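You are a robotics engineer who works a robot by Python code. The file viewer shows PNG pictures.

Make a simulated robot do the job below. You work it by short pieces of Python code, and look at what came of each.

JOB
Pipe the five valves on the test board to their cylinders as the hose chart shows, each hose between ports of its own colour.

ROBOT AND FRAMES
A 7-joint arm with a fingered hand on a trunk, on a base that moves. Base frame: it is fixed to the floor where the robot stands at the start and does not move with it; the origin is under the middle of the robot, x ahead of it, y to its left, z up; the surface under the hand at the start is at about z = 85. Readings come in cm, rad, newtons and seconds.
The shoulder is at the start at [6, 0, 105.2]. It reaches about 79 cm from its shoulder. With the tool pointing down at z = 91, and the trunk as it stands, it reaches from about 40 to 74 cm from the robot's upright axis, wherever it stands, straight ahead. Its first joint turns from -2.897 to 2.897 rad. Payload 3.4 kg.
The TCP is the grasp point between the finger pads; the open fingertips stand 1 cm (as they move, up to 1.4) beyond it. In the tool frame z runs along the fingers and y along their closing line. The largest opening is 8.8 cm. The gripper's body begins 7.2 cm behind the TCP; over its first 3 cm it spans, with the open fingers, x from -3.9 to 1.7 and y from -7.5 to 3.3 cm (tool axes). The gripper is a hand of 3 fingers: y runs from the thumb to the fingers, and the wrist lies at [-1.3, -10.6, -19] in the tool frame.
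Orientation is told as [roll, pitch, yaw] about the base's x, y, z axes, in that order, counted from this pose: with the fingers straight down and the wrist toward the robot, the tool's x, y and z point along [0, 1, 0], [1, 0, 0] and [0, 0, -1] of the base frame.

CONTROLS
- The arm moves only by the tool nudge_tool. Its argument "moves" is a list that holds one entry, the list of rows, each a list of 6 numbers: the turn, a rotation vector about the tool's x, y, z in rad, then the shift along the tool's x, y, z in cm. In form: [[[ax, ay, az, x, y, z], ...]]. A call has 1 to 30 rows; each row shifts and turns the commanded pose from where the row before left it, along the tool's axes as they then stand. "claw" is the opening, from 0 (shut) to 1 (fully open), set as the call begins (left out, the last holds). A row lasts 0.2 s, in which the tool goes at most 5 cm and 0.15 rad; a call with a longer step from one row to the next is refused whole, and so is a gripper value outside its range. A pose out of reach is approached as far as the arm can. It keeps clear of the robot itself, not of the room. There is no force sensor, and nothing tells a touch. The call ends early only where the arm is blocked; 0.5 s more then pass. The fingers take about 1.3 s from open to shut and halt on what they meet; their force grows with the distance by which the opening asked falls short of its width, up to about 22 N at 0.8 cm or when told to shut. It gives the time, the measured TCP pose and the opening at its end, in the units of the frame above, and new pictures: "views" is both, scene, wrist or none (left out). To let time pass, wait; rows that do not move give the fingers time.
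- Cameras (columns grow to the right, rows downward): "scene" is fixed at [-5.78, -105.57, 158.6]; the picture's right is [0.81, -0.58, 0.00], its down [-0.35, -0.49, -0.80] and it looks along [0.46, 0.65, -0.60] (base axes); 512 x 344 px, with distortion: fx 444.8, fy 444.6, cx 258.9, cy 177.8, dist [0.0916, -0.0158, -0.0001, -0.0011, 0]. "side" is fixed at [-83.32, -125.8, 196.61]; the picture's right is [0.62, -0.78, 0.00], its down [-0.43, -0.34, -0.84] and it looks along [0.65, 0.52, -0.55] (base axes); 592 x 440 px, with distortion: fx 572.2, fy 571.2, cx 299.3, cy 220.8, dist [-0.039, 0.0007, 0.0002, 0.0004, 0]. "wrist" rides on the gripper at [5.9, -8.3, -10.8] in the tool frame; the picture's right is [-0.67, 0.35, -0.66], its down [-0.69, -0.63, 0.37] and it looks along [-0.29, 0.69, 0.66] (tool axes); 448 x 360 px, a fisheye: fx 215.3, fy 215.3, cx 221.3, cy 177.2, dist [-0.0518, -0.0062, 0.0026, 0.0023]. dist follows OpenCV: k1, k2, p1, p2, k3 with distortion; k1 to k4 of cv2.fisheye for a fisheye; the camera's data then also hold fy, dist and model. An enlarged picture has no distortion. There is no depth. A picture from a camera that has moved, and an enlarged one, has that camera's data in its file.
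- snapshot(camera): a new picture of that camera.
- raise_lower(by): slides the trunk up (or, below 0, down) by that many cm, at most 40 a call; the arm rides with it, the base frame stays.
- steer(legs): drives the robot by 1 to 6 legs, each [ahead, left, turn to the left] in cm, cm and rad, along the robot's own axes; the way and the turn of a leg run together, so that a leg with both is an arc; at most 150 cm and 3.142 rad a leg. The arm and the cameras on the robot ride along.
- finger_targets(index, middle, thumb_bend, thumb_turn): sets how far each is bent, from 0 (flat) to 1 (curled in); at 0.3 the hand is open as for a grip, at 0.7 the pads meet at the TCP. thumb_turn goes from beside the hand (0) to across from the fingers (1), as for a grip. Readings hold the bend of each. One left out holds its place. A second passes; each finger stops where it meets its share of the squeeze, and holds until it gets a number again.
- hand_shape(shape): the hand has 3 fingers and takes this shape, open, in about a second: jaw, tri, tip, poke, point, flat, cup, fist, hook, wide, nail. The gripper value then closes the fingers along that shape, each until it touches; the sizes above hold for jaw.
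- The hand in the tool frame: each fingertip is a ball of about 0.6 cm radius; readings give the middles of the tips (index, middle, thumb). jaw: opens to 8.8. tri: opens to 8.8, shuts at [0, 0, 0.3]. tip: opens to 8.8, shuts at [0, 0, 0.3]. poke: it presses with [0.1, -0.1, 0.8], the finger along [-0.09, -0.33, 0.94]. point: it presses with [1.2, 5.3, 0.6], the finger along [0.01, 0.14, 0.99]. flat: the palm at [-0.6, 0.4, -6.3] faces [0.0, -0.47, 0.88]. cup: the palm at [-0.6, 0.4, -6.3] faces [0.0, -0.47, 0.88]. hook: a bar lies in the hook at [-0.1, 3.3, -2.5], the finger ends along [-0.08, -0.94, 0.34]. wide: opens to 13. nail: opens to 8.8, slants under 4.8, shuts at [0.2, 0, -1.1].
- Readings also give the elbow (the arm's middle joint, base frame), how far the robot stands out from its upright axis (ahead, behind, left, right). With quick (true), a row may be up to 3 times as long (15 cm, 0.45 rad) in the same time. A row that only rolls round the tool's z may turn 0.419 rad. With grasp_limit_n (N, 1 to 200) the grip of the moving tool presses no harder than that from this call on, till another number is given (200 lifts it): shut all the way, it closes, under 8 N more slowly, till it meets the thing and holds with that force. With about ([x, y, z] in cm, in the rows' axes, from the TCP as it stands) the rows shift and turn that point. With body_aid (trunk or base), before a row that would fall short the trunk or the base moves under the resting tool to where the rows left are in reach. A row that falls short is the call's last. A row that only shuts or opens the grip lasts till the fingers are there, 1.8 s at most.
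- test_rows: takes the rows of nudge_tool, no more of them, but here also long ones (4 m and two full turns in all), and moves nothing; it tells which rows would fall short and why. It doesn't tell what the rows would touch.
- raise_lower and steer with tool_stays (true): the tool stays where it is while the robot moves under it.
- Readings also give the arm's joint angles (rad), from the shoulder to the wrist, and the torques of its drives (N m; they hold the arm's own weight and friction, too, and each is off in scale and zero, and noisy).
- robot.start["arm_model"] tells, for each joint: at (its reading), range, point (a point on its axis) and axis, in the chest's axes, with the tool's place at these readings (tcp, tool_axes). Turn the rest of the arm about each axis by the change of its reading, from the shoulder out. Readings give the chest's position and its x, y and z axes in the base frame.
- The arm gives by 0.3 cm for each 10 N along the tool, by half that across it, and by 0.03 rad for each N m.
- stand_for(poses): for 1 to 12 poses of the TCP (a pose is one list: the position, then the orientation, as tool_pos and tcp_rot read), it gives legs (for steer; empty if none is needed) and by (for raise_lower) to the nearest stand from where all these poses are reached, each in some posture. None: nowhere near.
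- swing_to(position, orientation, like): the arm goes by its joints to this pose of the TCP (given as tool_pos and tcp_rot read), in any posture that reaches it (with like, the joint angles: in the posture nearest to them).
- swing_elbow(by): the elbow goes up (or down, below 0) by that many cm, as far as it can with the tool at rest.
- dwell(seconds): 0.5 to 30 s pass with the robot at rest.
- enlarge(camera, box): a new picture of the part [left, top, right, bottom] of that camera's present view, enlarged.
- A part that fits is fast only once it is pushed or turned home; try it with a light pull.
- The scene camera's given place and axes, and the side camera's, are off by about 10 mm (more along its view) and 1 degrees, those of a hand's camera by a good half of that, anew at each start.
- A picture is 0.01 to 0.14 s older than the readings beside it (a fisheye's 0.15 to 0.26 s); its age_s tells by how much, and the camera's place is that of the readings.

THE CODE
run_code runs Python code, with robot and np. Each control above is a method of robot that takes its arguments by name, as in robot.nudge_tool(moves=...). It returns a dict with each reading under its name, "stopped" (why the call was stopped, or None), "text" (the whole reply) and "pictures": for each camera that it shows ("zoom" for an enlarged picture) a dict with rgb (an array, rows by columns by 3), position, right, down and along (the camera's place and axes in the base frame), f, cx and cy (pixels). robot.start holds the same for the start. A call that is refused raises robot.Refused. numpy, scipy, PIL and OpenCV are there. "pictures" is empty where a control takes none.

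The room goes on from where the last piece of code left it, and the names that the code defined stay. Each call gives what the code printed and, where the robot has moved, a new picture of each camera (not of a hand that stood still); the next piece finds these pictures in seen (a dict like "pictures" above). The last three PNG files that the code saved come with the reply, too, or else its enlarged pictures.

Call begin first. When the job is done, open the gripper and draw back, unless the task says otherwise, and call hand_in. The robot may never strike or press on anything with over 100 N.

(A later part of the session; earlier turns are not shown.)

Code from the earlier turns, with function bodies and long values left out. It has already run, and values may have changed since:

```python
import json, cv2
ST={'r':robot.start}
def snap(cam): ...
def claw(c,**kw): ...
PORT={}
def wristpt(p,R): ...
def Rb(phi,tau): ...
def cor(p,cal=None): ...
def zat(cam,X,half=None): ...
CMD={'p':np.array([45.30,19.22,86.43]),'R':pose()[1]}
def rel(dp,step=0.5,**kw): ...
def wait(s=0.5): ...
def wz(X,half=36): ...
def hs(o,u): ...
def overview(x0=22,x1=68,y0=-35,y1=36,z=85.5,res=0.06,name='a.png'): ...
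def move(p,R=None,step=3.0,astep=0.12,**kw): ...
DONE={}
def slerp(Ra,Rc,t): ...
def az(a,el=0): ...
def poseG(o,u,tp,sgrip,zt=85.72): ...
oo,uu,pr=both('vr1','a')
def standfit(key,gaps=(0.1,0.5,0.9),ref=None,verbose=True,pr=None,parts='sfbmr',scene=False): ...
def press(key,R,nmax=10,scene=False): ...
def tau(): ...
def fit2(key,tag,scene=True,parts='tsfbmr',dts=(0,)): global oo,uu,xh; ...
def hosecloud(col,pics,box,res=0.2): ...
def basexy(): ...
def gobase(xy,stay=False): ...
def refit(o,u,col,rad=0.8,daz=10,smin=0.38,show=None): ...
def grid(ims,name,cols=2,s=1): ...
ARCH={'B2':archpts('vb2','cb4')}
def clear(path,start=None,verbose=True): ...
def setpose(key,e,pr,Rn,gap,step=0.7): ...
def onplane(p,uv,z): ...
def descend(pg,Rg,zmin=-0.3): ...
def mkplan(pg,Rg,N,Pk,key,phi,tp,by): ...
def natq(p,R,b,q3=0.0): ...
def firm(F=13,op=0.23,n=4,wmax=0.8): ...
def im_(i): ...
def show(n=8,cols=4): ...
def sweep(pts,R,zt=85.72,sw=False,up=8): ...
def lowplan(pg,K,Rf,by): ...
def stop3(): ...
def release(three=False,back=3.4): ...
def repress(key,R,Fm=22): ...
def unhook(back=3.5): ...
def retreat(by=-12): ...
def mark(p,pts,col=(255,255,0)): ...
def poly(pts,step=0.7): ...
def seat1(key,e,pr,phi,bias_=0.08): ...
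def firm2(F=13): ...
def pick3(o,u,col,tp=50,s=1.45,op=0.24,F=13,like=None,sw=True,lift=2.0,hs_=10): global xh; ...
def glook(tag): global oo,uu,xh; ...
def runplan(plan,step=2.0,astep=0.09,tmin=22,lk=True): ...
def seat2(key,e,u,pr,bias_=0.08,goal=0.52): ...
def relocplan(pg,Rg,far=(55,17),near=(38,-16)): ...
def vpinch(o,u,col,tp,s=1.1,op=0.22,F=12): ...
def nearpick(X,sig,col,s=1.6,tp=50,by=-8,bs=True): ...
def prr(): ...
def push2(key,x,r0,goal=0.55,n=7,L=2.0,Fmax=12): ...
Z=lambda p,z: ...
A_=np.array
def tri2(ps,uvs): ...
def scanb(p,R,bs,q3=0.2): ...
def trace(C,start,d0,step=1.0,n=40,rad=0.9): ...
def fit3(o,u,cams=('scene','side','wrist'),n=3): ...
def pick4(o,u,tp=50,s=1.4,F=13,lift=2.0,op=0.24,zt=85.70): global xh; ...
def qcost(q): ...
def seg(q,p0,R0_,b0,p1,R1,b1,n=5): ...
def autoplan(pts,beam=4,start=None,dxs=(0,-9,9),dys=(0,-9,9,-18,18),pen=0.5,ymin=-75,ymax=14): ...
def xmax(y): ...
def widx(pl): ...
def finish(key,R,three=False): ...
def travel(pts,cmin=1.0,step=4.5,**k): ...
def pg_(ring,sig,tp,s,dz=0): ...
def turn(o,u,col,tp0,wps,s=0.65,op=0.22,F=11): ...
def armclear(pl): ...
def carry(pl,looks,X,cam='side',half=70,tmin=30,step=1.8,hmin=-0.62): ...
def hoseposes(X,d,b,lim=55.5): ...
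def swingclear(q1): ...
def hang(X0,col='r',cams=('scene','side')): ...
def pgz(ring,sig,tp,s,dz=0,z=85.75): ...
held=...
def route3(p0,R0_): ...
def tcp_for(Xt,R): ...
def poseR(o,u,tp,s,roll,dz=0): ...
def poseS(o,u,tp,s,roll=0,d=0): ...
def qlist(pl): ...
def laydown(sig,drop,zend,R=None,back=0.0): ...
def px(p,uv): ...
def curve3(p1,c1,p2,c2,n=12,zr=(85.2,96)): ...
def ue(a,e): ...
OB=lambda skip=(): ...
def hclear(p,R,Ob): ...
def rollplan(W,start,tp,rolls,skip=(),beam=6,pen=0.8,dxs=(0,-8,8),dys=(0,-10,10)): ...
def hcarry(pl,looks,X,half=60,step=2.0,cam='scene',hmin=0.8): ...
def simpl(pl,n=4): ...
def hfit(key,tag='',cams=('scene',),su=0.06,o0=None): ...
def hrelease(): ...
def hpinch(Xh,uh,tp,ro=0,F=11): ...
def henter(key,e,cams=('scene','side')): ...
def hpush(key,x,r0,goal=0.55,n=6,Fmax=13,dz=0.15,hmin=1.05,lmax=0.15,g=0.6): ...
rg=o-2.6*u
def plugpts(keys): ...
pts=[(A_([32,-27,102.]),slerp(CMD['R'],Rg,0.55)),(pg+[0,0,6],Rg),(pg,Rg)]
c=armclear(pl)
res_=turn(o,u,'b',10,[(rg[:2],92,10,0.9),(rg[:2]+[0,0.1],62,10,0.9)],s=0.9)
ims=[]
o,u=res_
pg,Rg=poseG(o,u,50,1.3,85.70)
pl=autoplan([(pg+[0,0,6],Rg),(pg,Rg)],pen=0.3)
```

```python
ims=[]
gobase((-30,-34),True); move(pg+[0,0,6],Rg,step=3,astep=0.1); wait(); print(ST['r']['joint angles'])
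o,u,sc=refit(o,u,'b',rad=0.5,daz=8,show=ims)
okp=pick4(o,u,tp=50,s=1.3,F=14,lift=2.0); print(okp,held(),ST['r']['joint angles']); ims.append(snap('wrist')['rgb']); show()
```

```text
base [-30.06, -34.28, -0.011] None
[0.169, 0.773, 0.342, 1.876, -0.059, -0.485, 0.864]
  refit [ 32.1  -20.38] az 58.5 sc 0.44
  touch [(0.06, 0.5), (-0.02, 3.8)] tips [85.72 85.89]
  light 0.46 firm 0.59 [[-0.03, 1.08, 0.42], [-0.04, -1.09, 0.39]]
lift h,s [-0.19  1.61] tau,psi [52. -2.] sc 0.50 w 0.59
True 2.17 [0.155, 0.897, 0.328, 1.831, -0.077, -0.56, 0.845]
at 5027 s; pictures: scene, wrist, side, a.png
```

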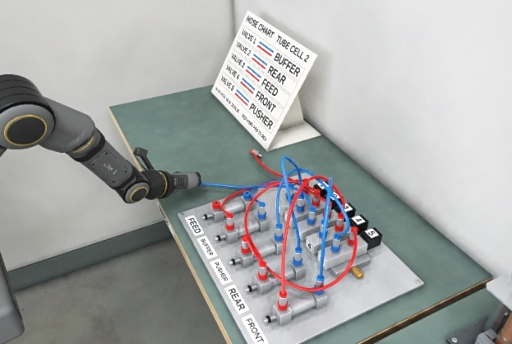

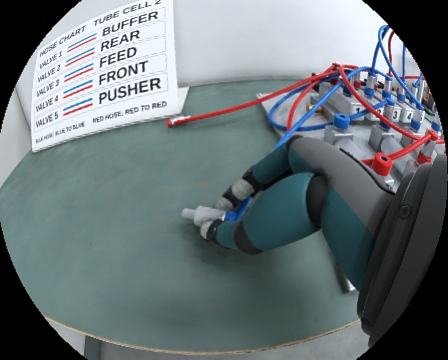

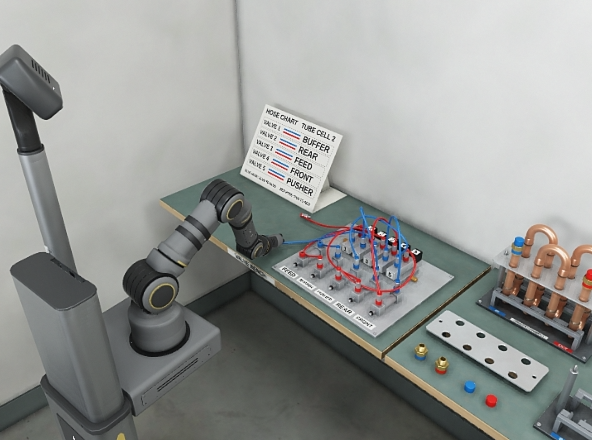

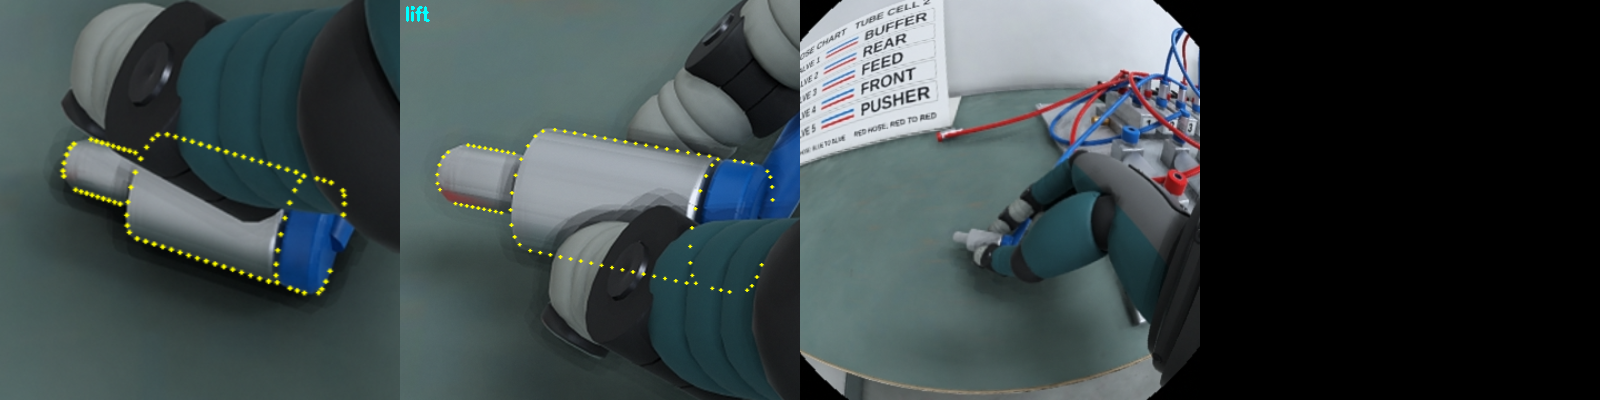

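```python
ims=[]
WR=[([32,-22.6,92.5],ue(78,-6),[0]),([31.5,-24.5,97.5],ue(112,-26),[-15,0,15]),([32.5,-28,100.5],ue(146,-52),[-15,0,15]),([36,-33,99.5],ue(172,-75),[-10,0]),([38.6,-36.8,96.8],ue(183,-89),[0]),([38.9,-37.1,92.7],ue(183,-89),[0])]
plR=rollplan(WR,(CMD['p'],CMD['R'],A_(ST['r']['joint angles']),basexy()),50,[0],dxs=(0,-6,8),dys=(0,-12,10),pen=0.4)
if plR:
    qlist(plR); armclear(plR); pl=plR[:-1]
    idx=[i for i,s_ in enumerate(pl) if s_[0] is not None]
    print(carry(pl,idx[1:],[42,-38,96],cam='scene',half=58,step=1.5,tmin=36))
show()
```

```text
cost 4.2 [(0, 5.0), (15, 9.3), (15, 10.5), (-10, 7.9), (0, 3.9), (0, 0.7)]
[-22. -24.] [ 31. -22.  88.] [ 0.49  0.77  0.33  2.17 -0.45 -0.72  0.98] 0.0 0.1
[-22. -24.] [ 32. -23.  93.] [ 0.74  0.68  0.51  2.   -1.37 -0.45  1.52] 0.0 0.3
[-22. -24.] [ 32. -25.  98.] [ 0.7   0.63  0.42  1.75 -2.1  -0.79  1.57] 0.0 0.1
[-22. -24.] [ 33. -28. 101.] [ 0.63  0.66  0.4   1.46 -2.49 -1.06  1.28] 0.0 0.1
[-22. -24.] [ 36. -33. 100.] [ 0.66  0.61  0.41  1.54 -2.54 -0.76  0.96] 0.0 0.1
[-22. -24.] [ 38. -37.  97.] [ 0.81  0.92  0.52  1.27 -2.54 -0.98  0.44] 0.0 0.1
[-22. -24.] [ 39. -37.  93.] [ 0.8   1.02  0.51  1.23 -2.55 -0.94  0.38] 0.0 0.1
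forearm clear (4.4, 6)
base [-22.18, -24.3, -0.009] None
w2 h,s [-0.19  1.69] tau,psi [52.  1.] sc 0.43 w 0.48
w3 h,s [-0.33  1.75] tau,psi [51. -0.] sc 0.42 w 0.48
w4 h,s [-0.15  1.66] tau,psi [51.  1.] sc 0.49 w 0.48
w5 h,s [-0.2   1.66] tau,psi [48.  3.] sc 0.47 w 0.48
True
at 5041 s; pictures: scene, wrist, side, a.png
```

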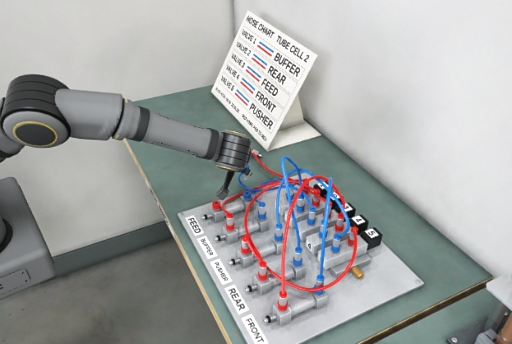

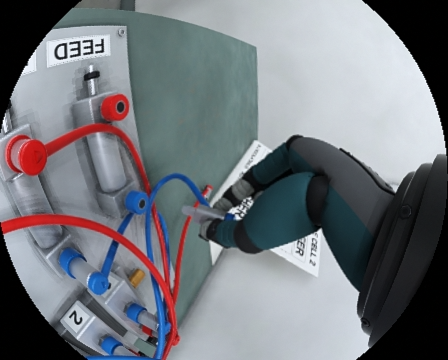

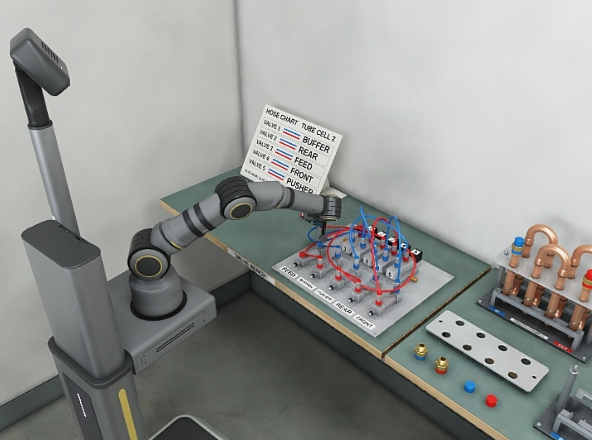

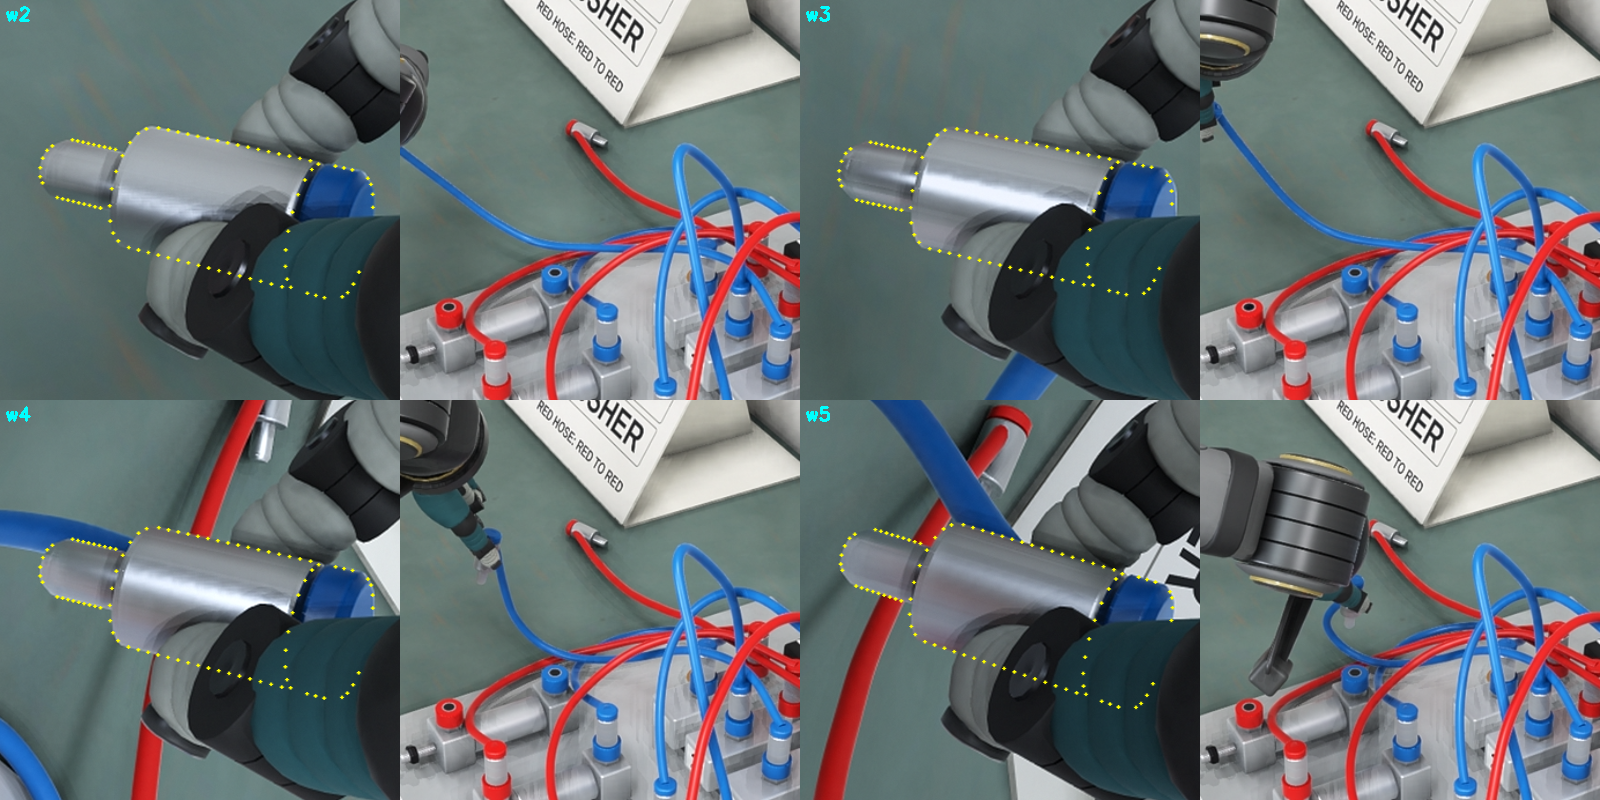

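```python
ims=[]
vB=wz(A_([43,-36,91.]),85); a_=zat('scene',A_([43,-37,92.]),32); b_=zat('side',A_([43,-37,92.]),28)
grid([cv2.resize(im_(i),(600,600),interpolation=cv2.INTER_CUBIC) for i in (vB,a_,b_)],'a.png',3)
C=hosecloud('b',[vB,a_],[(34,54),(-48,-26),(85.5,99)],res=0.2); print(len(C))
tr=trace(C,[39.6,-35.5,95.5],[0.3,0.5,-0.8]); print(tr.round(1).tolist())
```

```text
23441
[[38.8, -35.1, 95.0], [39.0, -34.3, 94.1], [39.2, -33.5, 93.3], [39.6, -32.8, 92.6], [40.1, -32.1, 91.8], [40.5, -31.3, 91.1], [41.0, -30.6, 90.4], [41.5, -29.9, 89.7], [42.0, -29.2, 89.0], [42.5, -28.4, 88.3], [43.1, -27.7, 87.8], [43.8, -26.9, 87.4], [44.3, -26.4, 87.0]]
at 5041 s; pictures: a.png
```

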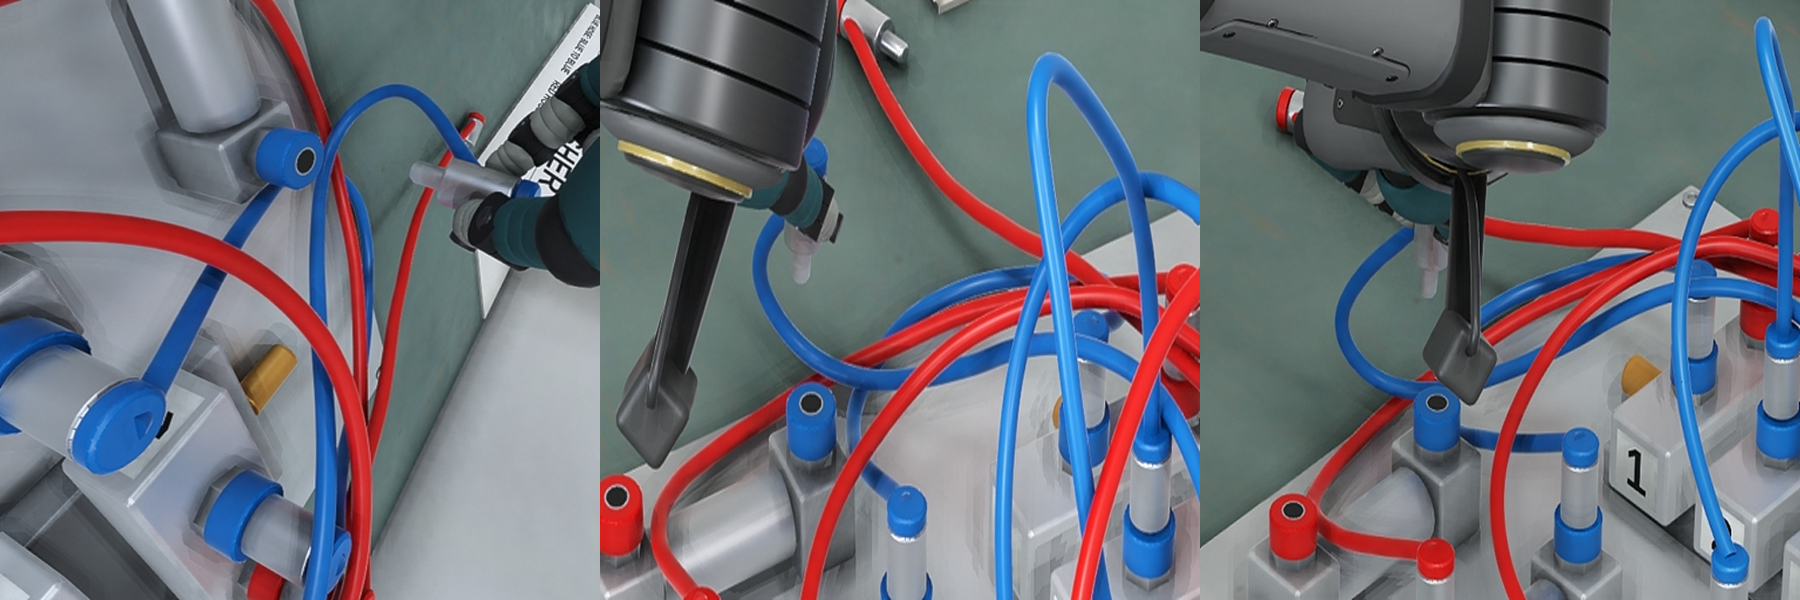

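```python
ims=[]; key='cb1'
e,u,pr=fit2(key,'over',scene=False)
setpose(key,e,pr,Rb(3,float(np.clip(tau(),40,52))),2.2,step=0.5); e,u,pr=fit2(key,'mid',scene=False); ims.append(snap('wrist')['rgb']); ims.append(zat('scene',A_([41,-35,91.]),24))
if tau()>38 and hs(oo,uu)[0]>-0.5:
    setpose(key,e,pr,Rb(3,float(np.clip(tau(),40,52))),1.0,step=0.4); e,u,pr=fit2(key,'low',scene=False); ims.append(snap('wrist')['rgb']); ims.append(zat('side',A_([41,-35,91.]),24))
show()
```

```text
over h,s [-0.2   1.66] tau 48 sc 0.48 0.00 wrist tip [-0.1   0.53  3.78] both [-0.1   0.53  3.78] axis [-0.07  0.05 -1.  ] n 2
  mid h,s [-0.21  1.67] tau 49 sc 0.47 0.00 wrist tip [0.09 0.04 2.19] both [0.09 0.04 2.19] axis [ 0.01  0.04 -1.  ] n 2
  low h,s [-0.18  1.66] tau 49 sc 0.46 0.00 wrist tip [-0.01  0.03  0.97] both [-0.01  0.03  0.97] axis [ 0.    0.04 -1.  ] n 2
at 5044 s; pictures: scene, wrist, side, a.png
```

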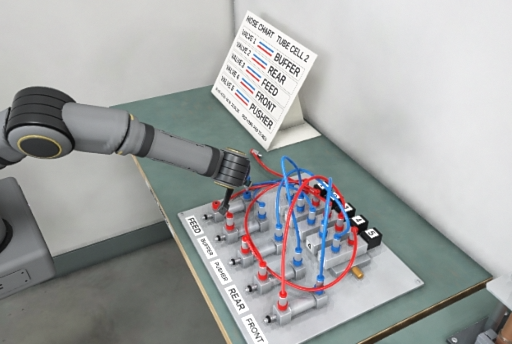

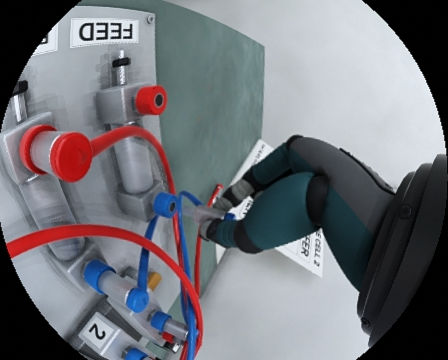

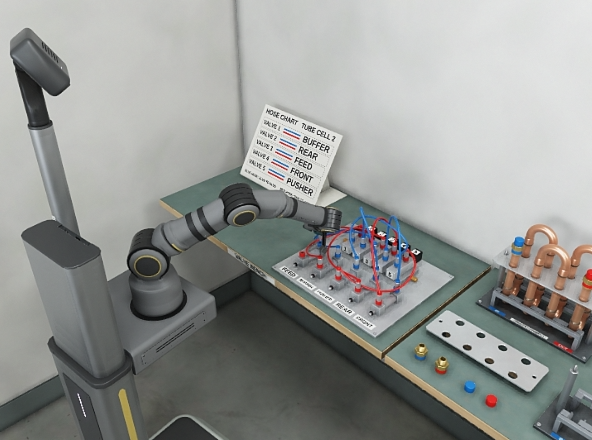

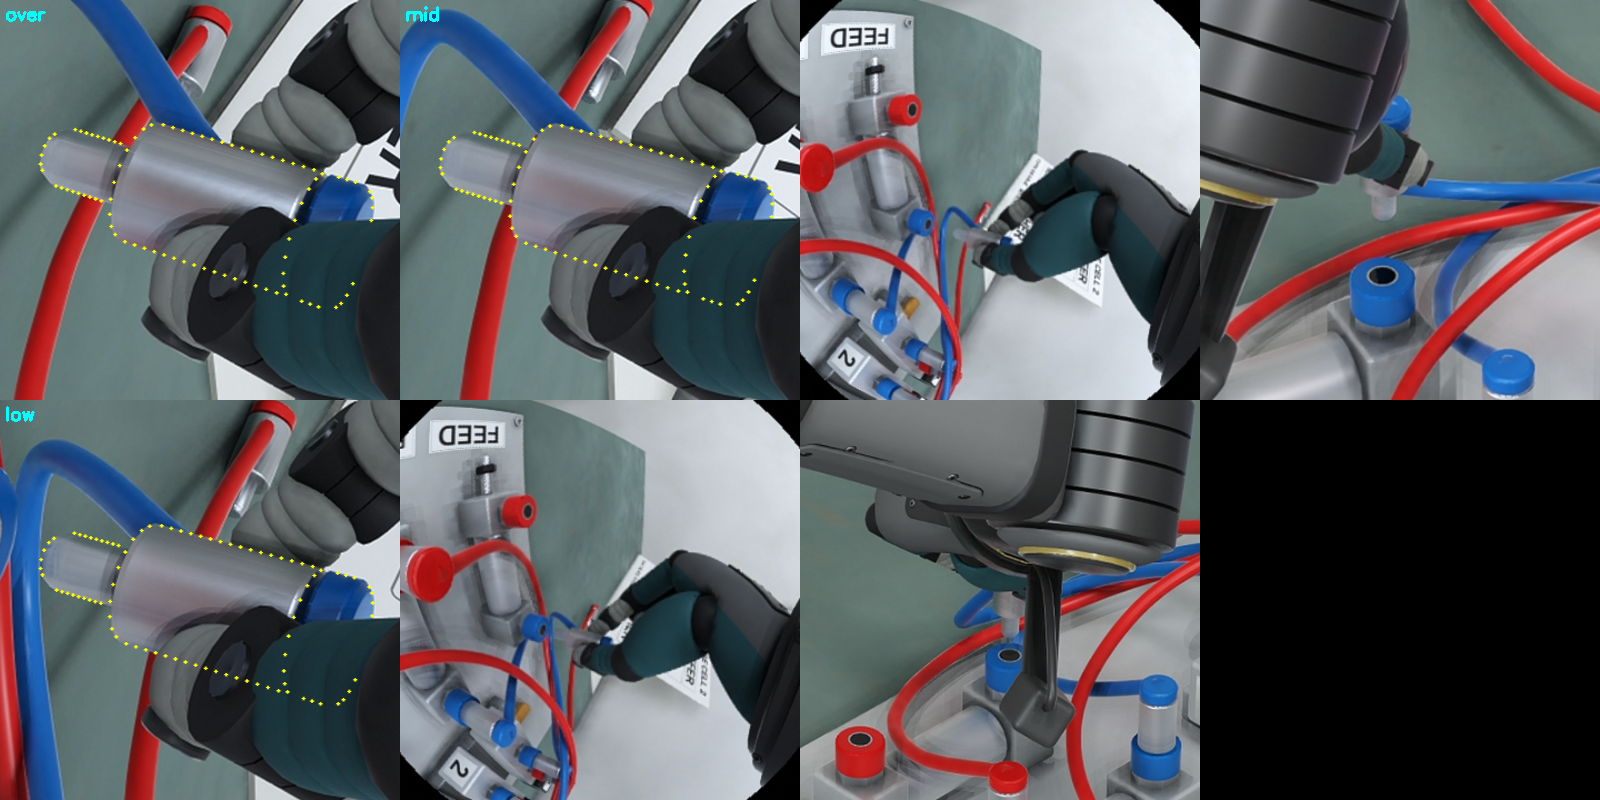

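```python
ims=[]
x=seat1(key,e,pr,3); print(x); ims.append(snap('wrist')['rgb']); show()
```

```text
b h,s [-0.2   1.66] tau 50 sc 0.47 0.00 wrist tip [ 0.05 -0.01  0.79] both [ 0.05 -0.01  0.79] axis [ 0.    0.04 -1.  ] n 2
  enter [(-0.05, -0.1), (-0.2, 1.1), (-0.35, 2.0), (-0.5, 3.3)]
  cb1 gap 0.87 lean(deg) x -2.1 y -0.2 off [ 0.01 -0.01] score 0.44 n 1
  cb1 gap 0.82 lean(deg) x -2.7 y 0.6 off [-0.    0.01] score 0.44 n 1
   F [2.3 3.1 5.4] 0.41 [ 1.04 -0.85]
  cb1 gap 0.70 lean(deg) x -1.7 y 0.6 off [-0.01 -0.  ] score 0.42 n 1
   F [2.1 3.  5.7] 0.41 [ 1.04 -0.85]
  cb1 gap 0.64 lean(deg) x -2.3 y 1.0 off [-0.01  0.03] score 0.42 n 1
   F [1.9 3.2 7.5] 0.41 [ 1.04 -0.85]
  cb1 gap 0.60 lean(deg) x -1.0 y 0.3 off [-0.    0.04] score 0.42 n 1
   F [2.1 3.7 9.6] 0.41 [ 1.15 -0.91]
  cb1 gap 0.48 lean(deg) x 6.5 y 6.3 off [-0.03  0.02] score 0.40 n 1
   F [ 0.   2.4 12.2] 0.42 [ 1.15 -0.75]
[ 0.48  0.11  0.11 -0.03  0.02]
at 5055 s; pictures: scene, wrist, side, a.png
```

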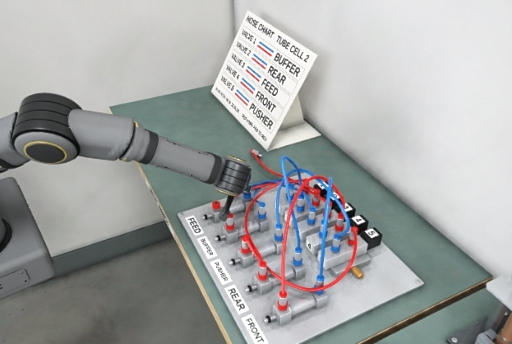

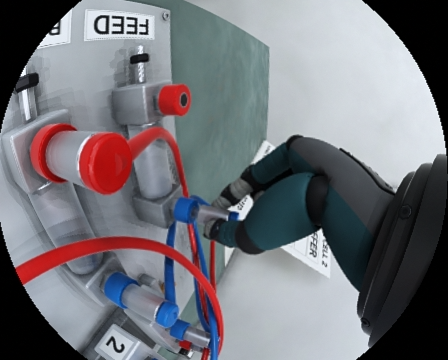

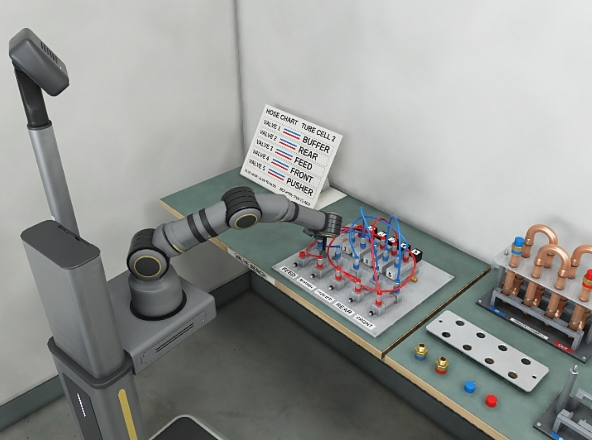

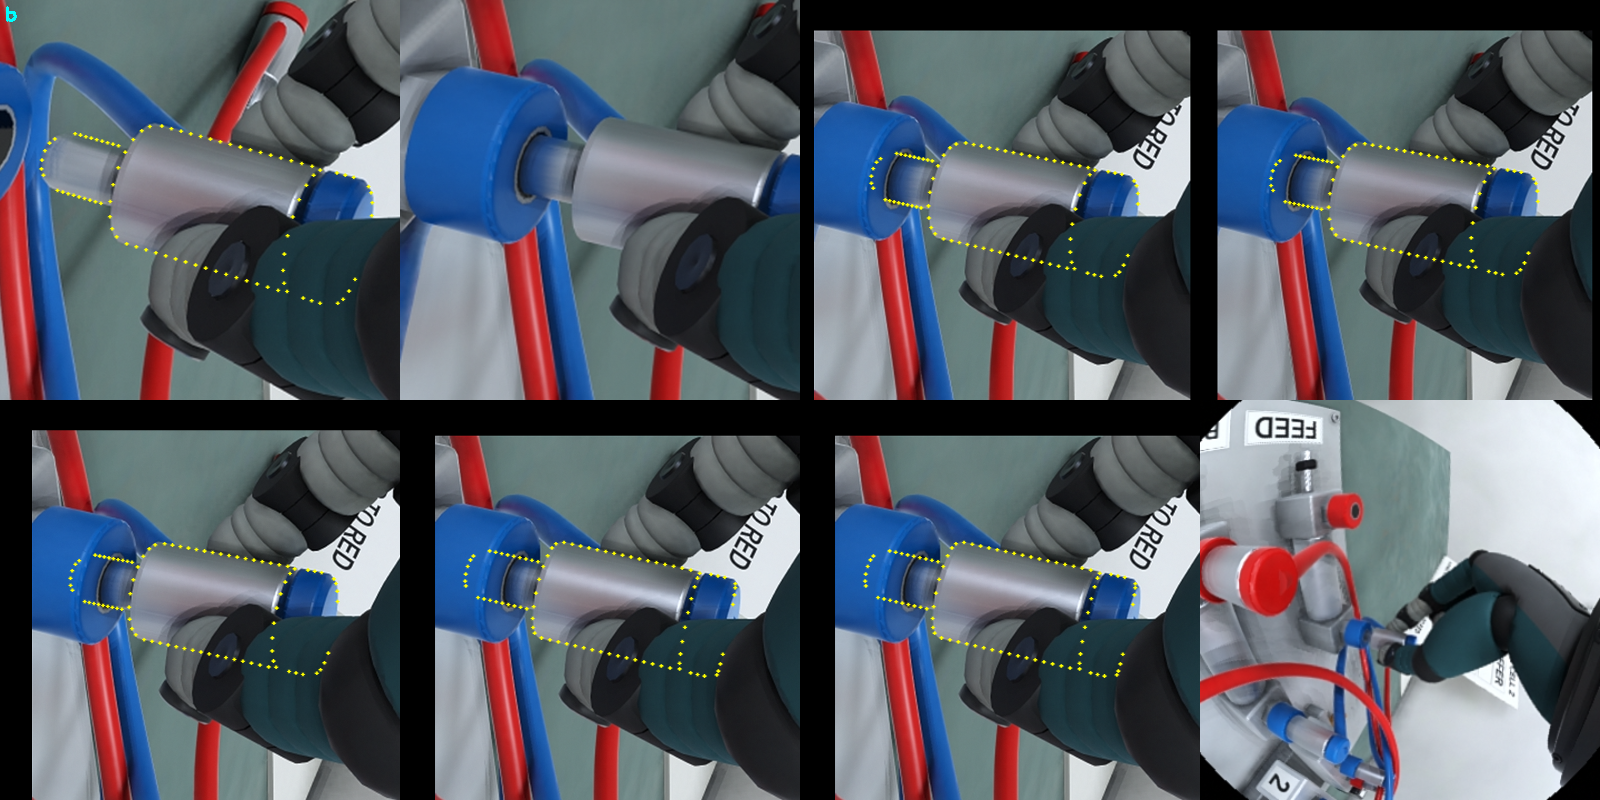

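```python
ims=[]
x=finish('cb1',Rb(3,50)); print(x); ims.append(snap('wrist')['rgb']); ims.append(zat('scene',PORT['cb1']+[0,0,1.5],20)); show()
```

```text
cb1 gap 0.64 lean(deg) x 1.3 y -0.1 off [-0.06 -0.07] score 0.42 n 1
  cb1 gap 0.68 lean(deg) x -0.4 y -1.4 off [-0.08 -0.07] score 0.62 n 1
  press 0 over 0.38 F [ 1.  1. 11.] gap 0.41 lean 1.4 -0.0 [0.14, 0.87, 0.34]
  press 1 over 0.68 F [ 3.  2. 17.] gap 0.45 lean 1.5 -0.3 [0.11, 0.83, 0.41]
  press 2 over 0.62 F [ 2.  2. 14.] gap 0.22 lean 0.8 -1.2 [0.05, 0.84, 0.23]
  press 3 over 0.68 F [ 2.  1. 15.] gap 0.05 lean 0.4 -0.4 [0.1, 0.7, 0.4]
  press 4 over 0.80 F [-0.  0. 17.] gap 0.00 lean -0.7 -0.6 [0.15, 0.79, 0.4]
  cb1 gap 0.05 lean(deg) x 0.1 y -0.3 off [-0.05 -0.08] score 0.63 n 1
  cb1 gap 0.06 lean(deg) x 0.6 y 0.3 off [-0.08 -0.08] score 0.55 n 1
[ 0.06  0.01  0.01 -0.08 -0.08]
at 5080 s; pictures: scene, wrist, side, a.png
```

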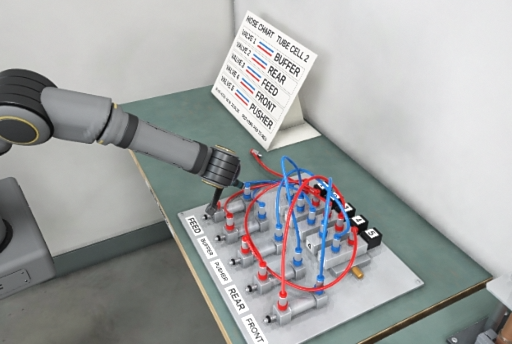

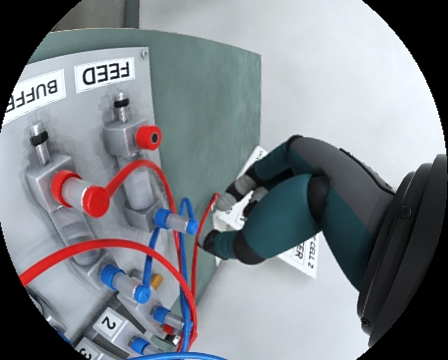

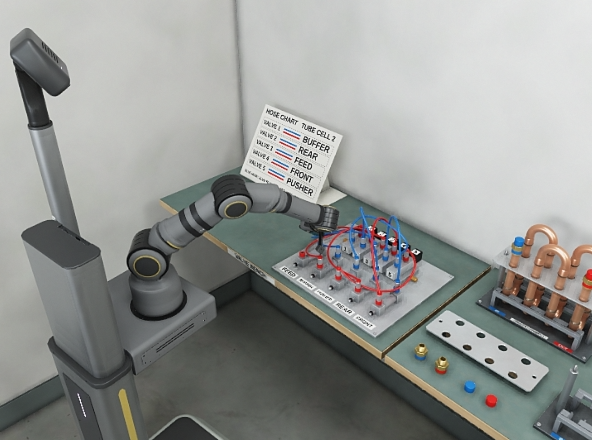

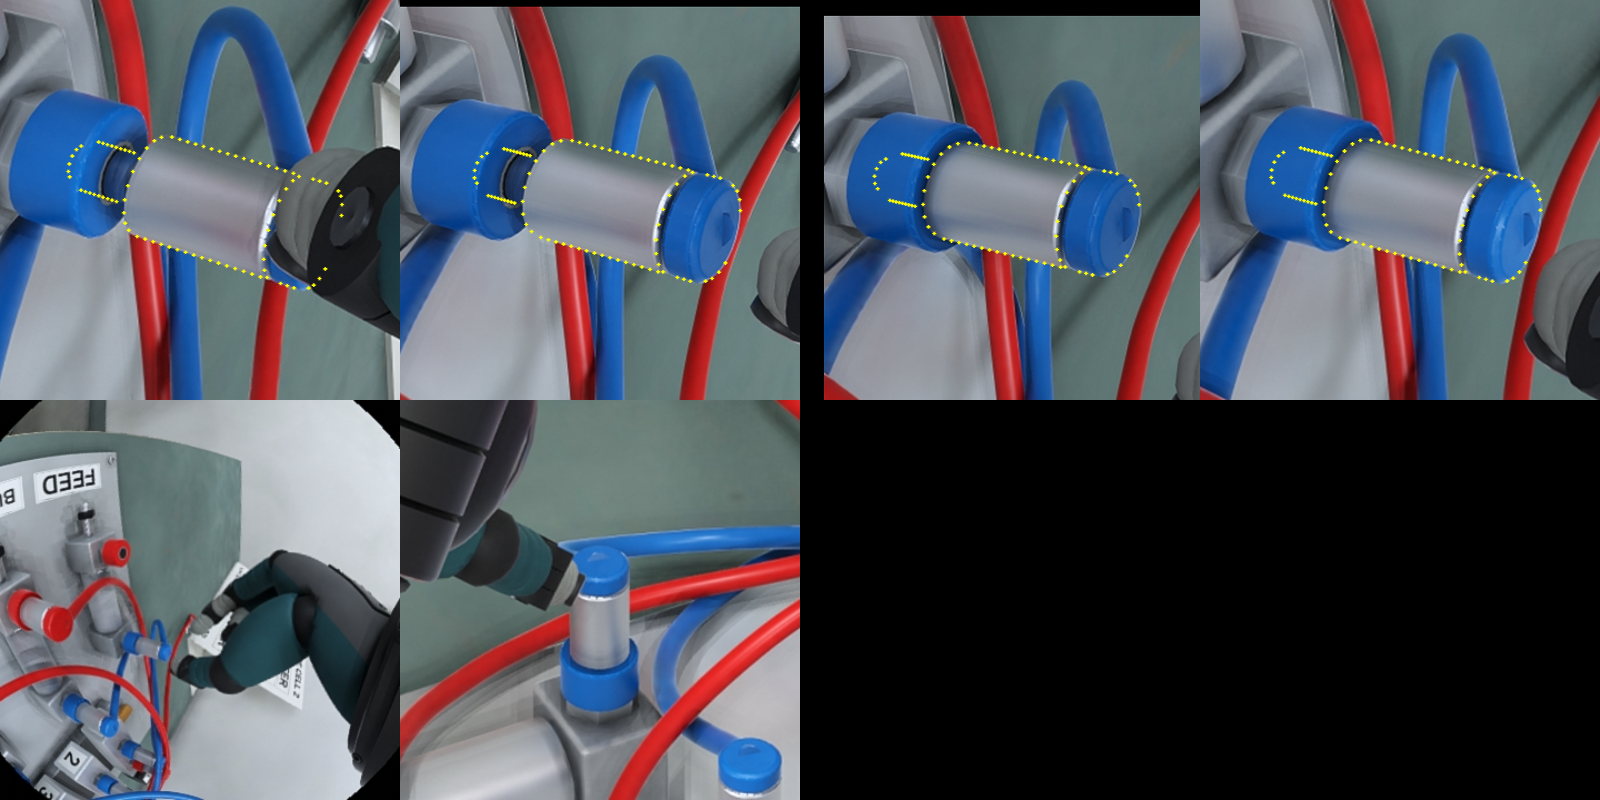

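```python
ims=[]
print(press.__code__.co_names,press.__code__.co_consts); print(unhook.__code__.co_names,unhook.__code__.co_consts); print(ST['r']['fingertips'])
```

```text
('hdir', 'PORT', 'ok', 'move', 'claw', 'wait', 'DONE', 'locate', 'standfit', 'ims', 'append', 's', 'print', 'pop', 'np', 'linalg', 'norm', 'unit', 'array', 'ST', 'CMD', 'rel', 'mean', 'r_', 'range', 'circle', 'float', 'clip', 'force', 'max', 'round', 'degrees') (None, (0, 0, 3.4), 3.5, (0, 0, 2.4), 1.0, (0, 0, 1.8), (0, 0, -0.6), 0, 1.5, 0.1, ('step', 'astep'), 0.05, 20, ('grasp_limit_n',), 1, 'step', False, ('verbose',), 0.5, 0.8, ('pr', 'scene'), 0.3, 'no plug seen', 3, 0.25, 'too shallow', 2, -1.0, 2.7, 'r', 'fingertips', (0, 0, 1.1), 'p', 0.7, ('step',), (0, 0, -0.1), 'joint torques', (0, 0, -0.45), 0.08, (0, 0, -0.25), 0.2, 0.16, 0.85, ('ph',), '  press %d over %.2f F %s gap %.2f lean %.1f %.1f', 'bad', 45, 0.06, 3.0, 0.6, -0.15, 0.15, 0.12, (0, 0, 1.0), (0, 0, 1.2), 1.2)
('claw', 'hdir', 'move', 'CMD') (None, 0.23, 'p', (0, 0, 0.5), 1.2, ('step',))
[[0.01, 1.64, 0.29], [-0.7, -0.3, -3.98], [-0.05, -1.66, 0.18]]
at 5080 s; pictures: none, as the robot has not moved
```

```python
ims=[]
move(CMD['p']+[0,0,1.0]); claw(0.05,grasp_limit_n=20); wait()
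repress('cb1',Rb(3,50),Fm=24); print(CMD['p']-PORT['cb1']); unhook(); wait(); x,im=standfit('cb1',[0.0],scene=False); ims.append(im); show()
```

```text
repress -1.05 [-0.6  1.2 11.2] [0.08, 0.82, 0.41]
  cb1 gap -0.02 lean(deg) x -1.3 y -2.0 off [-0.06 -0.03] score 0.61 n 1
  cb1 gap 0.02 lean(deg) x 0.4 y -1.3 off [-0.09 -0.07] score 0.61 n 1
[-0.52  0.09  5.51]
  cb1 gap 0.10 lean(deg) x 0.3 y -1.0 off [-0.12 -0.14] score 0.51 n 1
at 5096 s; pictures: scene, wrist, side, a.png
```

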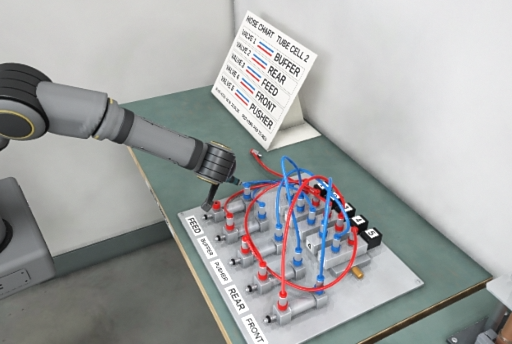

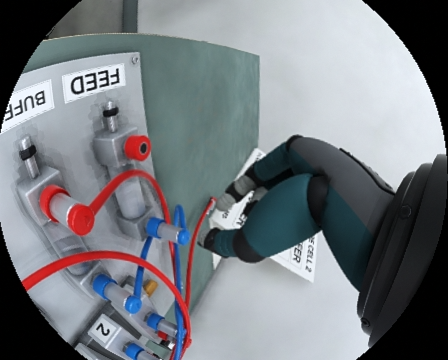

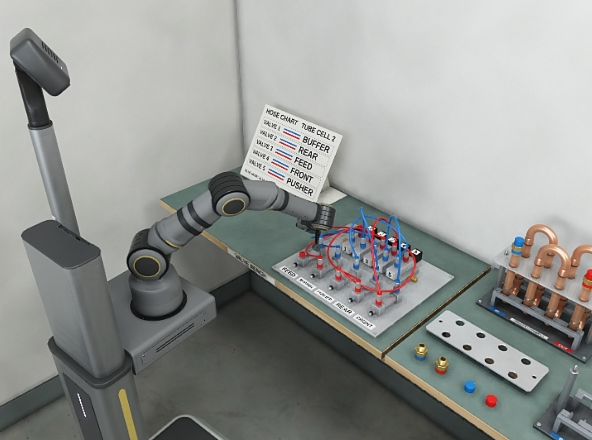

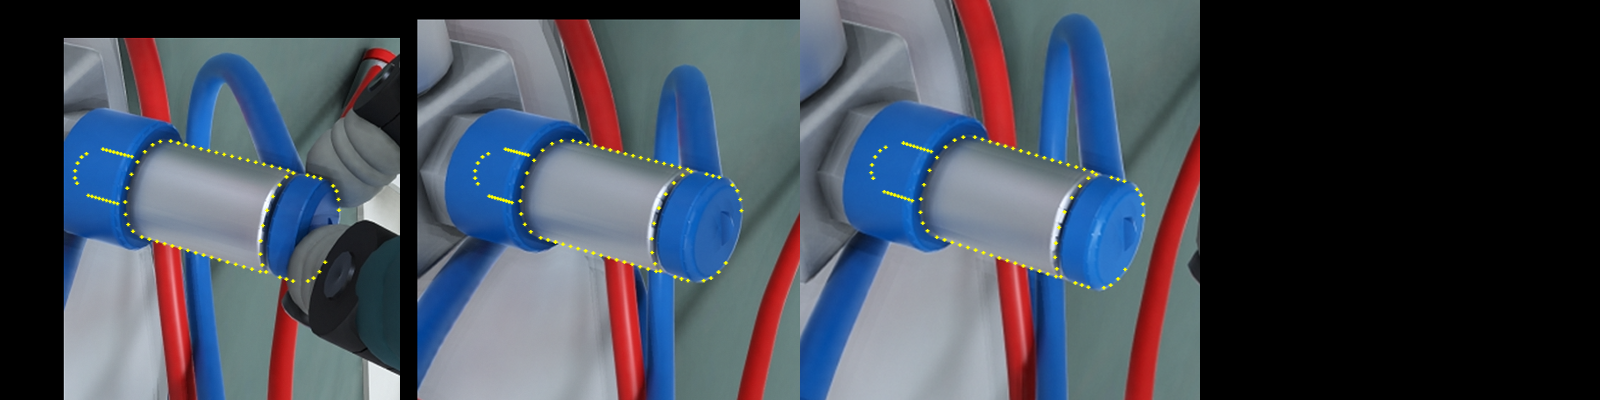

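```python
DONE['cb1']=0.0; ARCH['plugs']=plugpts(PORT)
rel([-4,3,7],step=3); rel([-4,4,2],step=3); wait(); vF=cor(snap('wrist'))
overview(x0=24,x1=64,y0=-56,y1=-10,z=85.6,res=0.045)
```

```text
at 5098 s; pictures: scene, wrist, side, a.png
```

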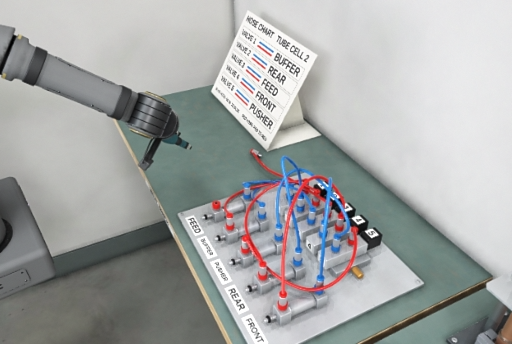

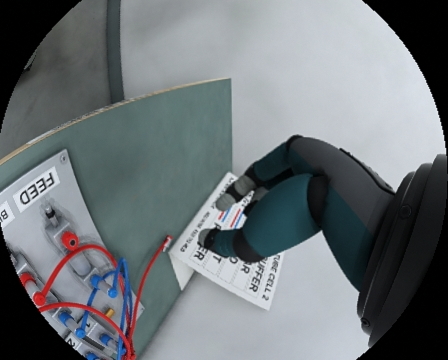

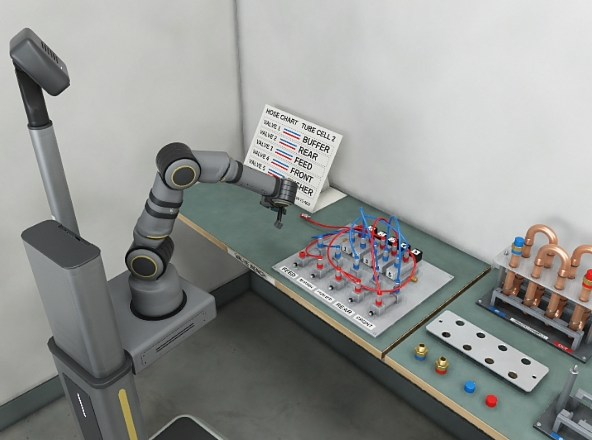

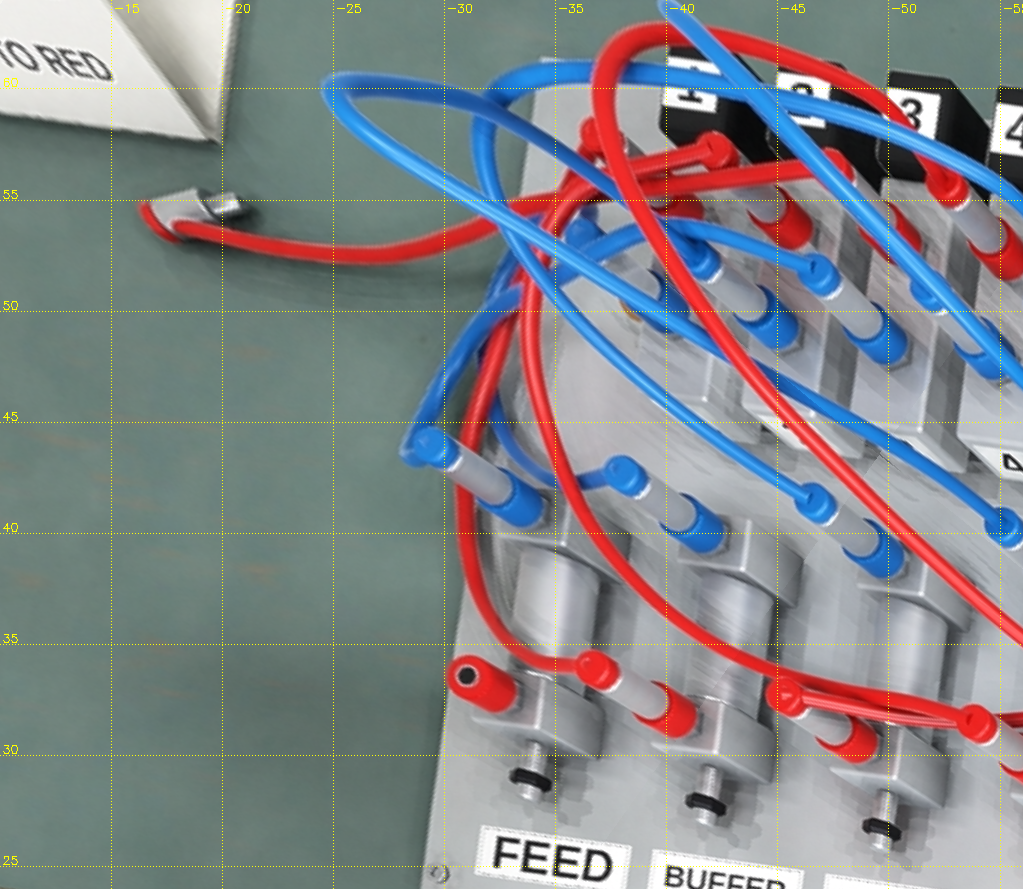

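```python
ims=[]
ARCH['B3']=poly([[44.8,-53.7,94.5],[46.3,-49,95.3],[46.5,-43,94.5],[45,-36,91.5],[42,-31,90],[39.5,-33,91.5],[38.9,-37.1,93.2]])
Xh=A_([52.3,-23.5,87.0]); pg,Rg=poseS(Xh,ue(80,-14),28,0,0); claw(0.17)
pts=[(A_([38,-22,103.]),slerp(CMD['R'],Rg,0.5)),(pg+[0,0,6],Rg),(pg,Rg)]; clear(pts); pl=autoplan(pts,pen=0.4); qlist(pl); c=armclear(pl)
n_=max(i for i,s_ in enumerate(pl) if s_[0] is not None and np.allclose(s_[0],pg+[0,0,6]))
if c>2 and runplan(pl[:-1],step=4,astep=0.14,lk=False):
    wait(); vB=wz(Xh+[0.5,2,-0.5],55); a_=zat('scene',Xh+[0.5,2,-0.5],20); b_=zat('side',Xh+[0.5,2,-0.5],20); ims+=[vB,a_,b_]
show()
```

```text
clear [(0, 13.8, 'tips', 'B3'), (1, 4.3, 'tips', 'R5'), (2, -0.7, 'tips', 'R5')]
plan cost 0.5 q [ 0.39  1.1  -0.04  1.06 -2.31 -0.51  2.35] [(-13.2, -6.3), 1, 2, 3]
[-13.  -6.] [ 27. -30. 105.] [ 1.24  0.44  0.32  1.68 -2.4  -1.42  0.07] 0.0 0.1
[-13.  -6.] [ 38. -22. 103.] [ 0.92  0.39  0.35  1.83 -2.11 -0.79  1.02] 0.0 0.0
[-13.  -6.] [ 52. -24.  93.] [ 0.35  0.98 -0.11  1.08 -2.36 -0.61  2.45] 0.0 0.0
[-13.  -6.] [ 52. -24.  87.] [ 0.39  1.11 -0.04  1.06 -2.31 -0.51  2.35] 0.0 0.0
forearm clear (9.5, 3)
base [-12.91, -5.89, -0.013] None
at 5108 s; pictures: scene, wrist, side, a.png
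```

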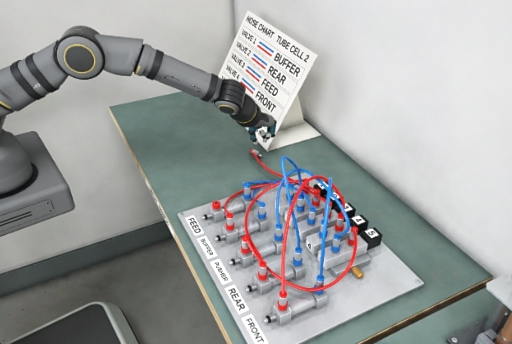

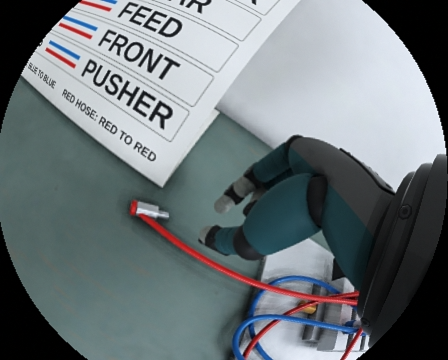

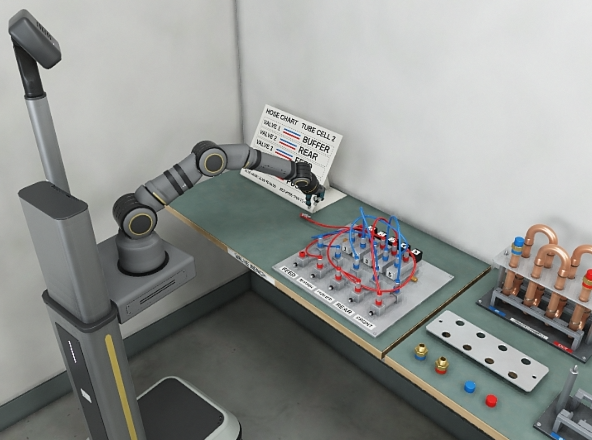

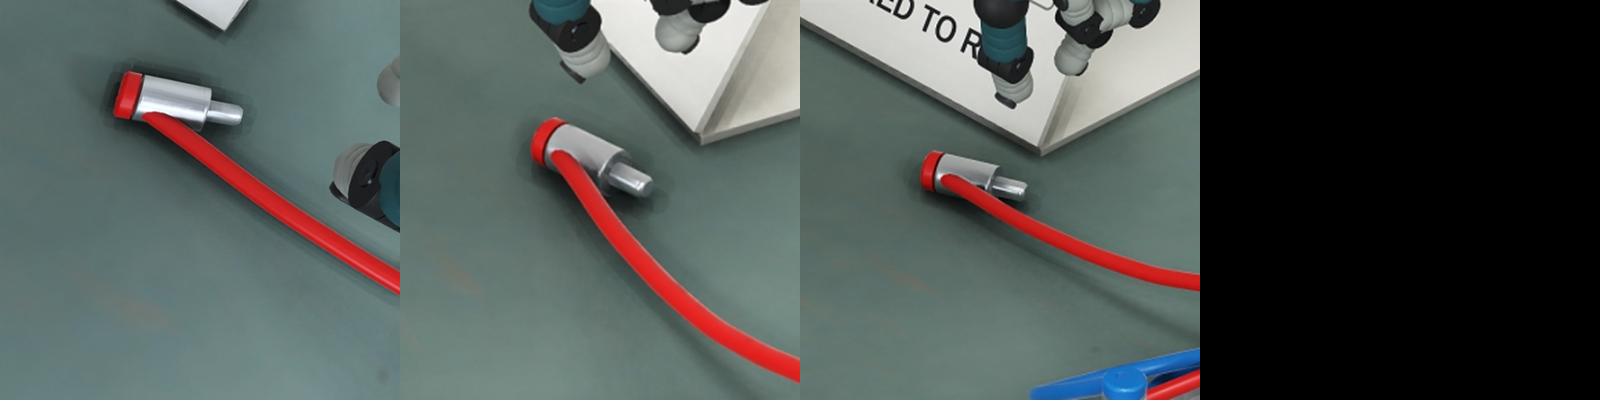

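```python
ims=[]
c=curve3(vB,[(150,117),(200,155),(260,195),(320,235),(398,282)],a_,[(160,157),(195,205),(235,260),(280,305),(330,338),(398,368)],n=9); print(c.round(2))
c2=curve3(vB,[(150,117),(200,155),(260,195),(320,235),(398,282)],b_,[(148,181),(200,212),(250,238),(320,265),(398,283)],n=9); print(c2.round(2))
tipw_=onplane(vB,px(vB,(241,115)),85.75); print('tip by wrist',tipw_)
print('tip tri',curve3(vB,[(241,115),(241.5,115)],a_,[(246,186),(246.5,186)],n=1).round(2),curve3(vB,[(241,115),(241.5,115)],b_,[(226,190),(226.5,190)],n=1).round(2))
o,u,sc=refit(tipw_-1.2*az(-84),az(-84),'r',rad=0.5,daz=15,show=ims); print('ring',o-2.6*u); show()
```

```text
[[ 53.39 -18.52  85.92   3.55]
 [ 52.72 -19.61  86.84   1.65]
 [ 52.21 -20.63  87.44   0.23]
 [ 52.12 -21.75  87.16   0.15]
 [ 52.01 -22.89  86.92   0.18]
 [ 51.94 -24.1   86.56   0.01]
 [ 51.71 -25.26  86.64   0.13]
 [ 51.47 -26.36  86.84   0.14]
 [ 51.23 -27.49  87.04   0.17]]
[[ 53.38 -18.52  85.96   0.8 ]
 [ 53.01 -19.62  86.16   0.26]
 [ 52.71 -20.73  86.24   0.28]
 [ 52.46 -21.87  86.32   0.07]
 [ 52.2  -22.99  86.44   0.26]
 [ 51.92 -24.09  86.6    0.13]
 [ 51.64 -25.2   86.84   0.04]
 [ 51.38 -26.27  87.08   0.21]
 [ 51.13 -27.36  87.32   0.25]]
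tip by wrist [ 54.82 -21.1   85.75]
tip tri [[ 54.76 -21.09  85.88   0.37]] [[ 54.74 -21.08  85.92   0.24]]
  refit [ 54.48 -19.93] az -75.7 sc 0.53
ring [ 53.83 -17.41  85.75]
at 5108 s; pictures: a.png
```

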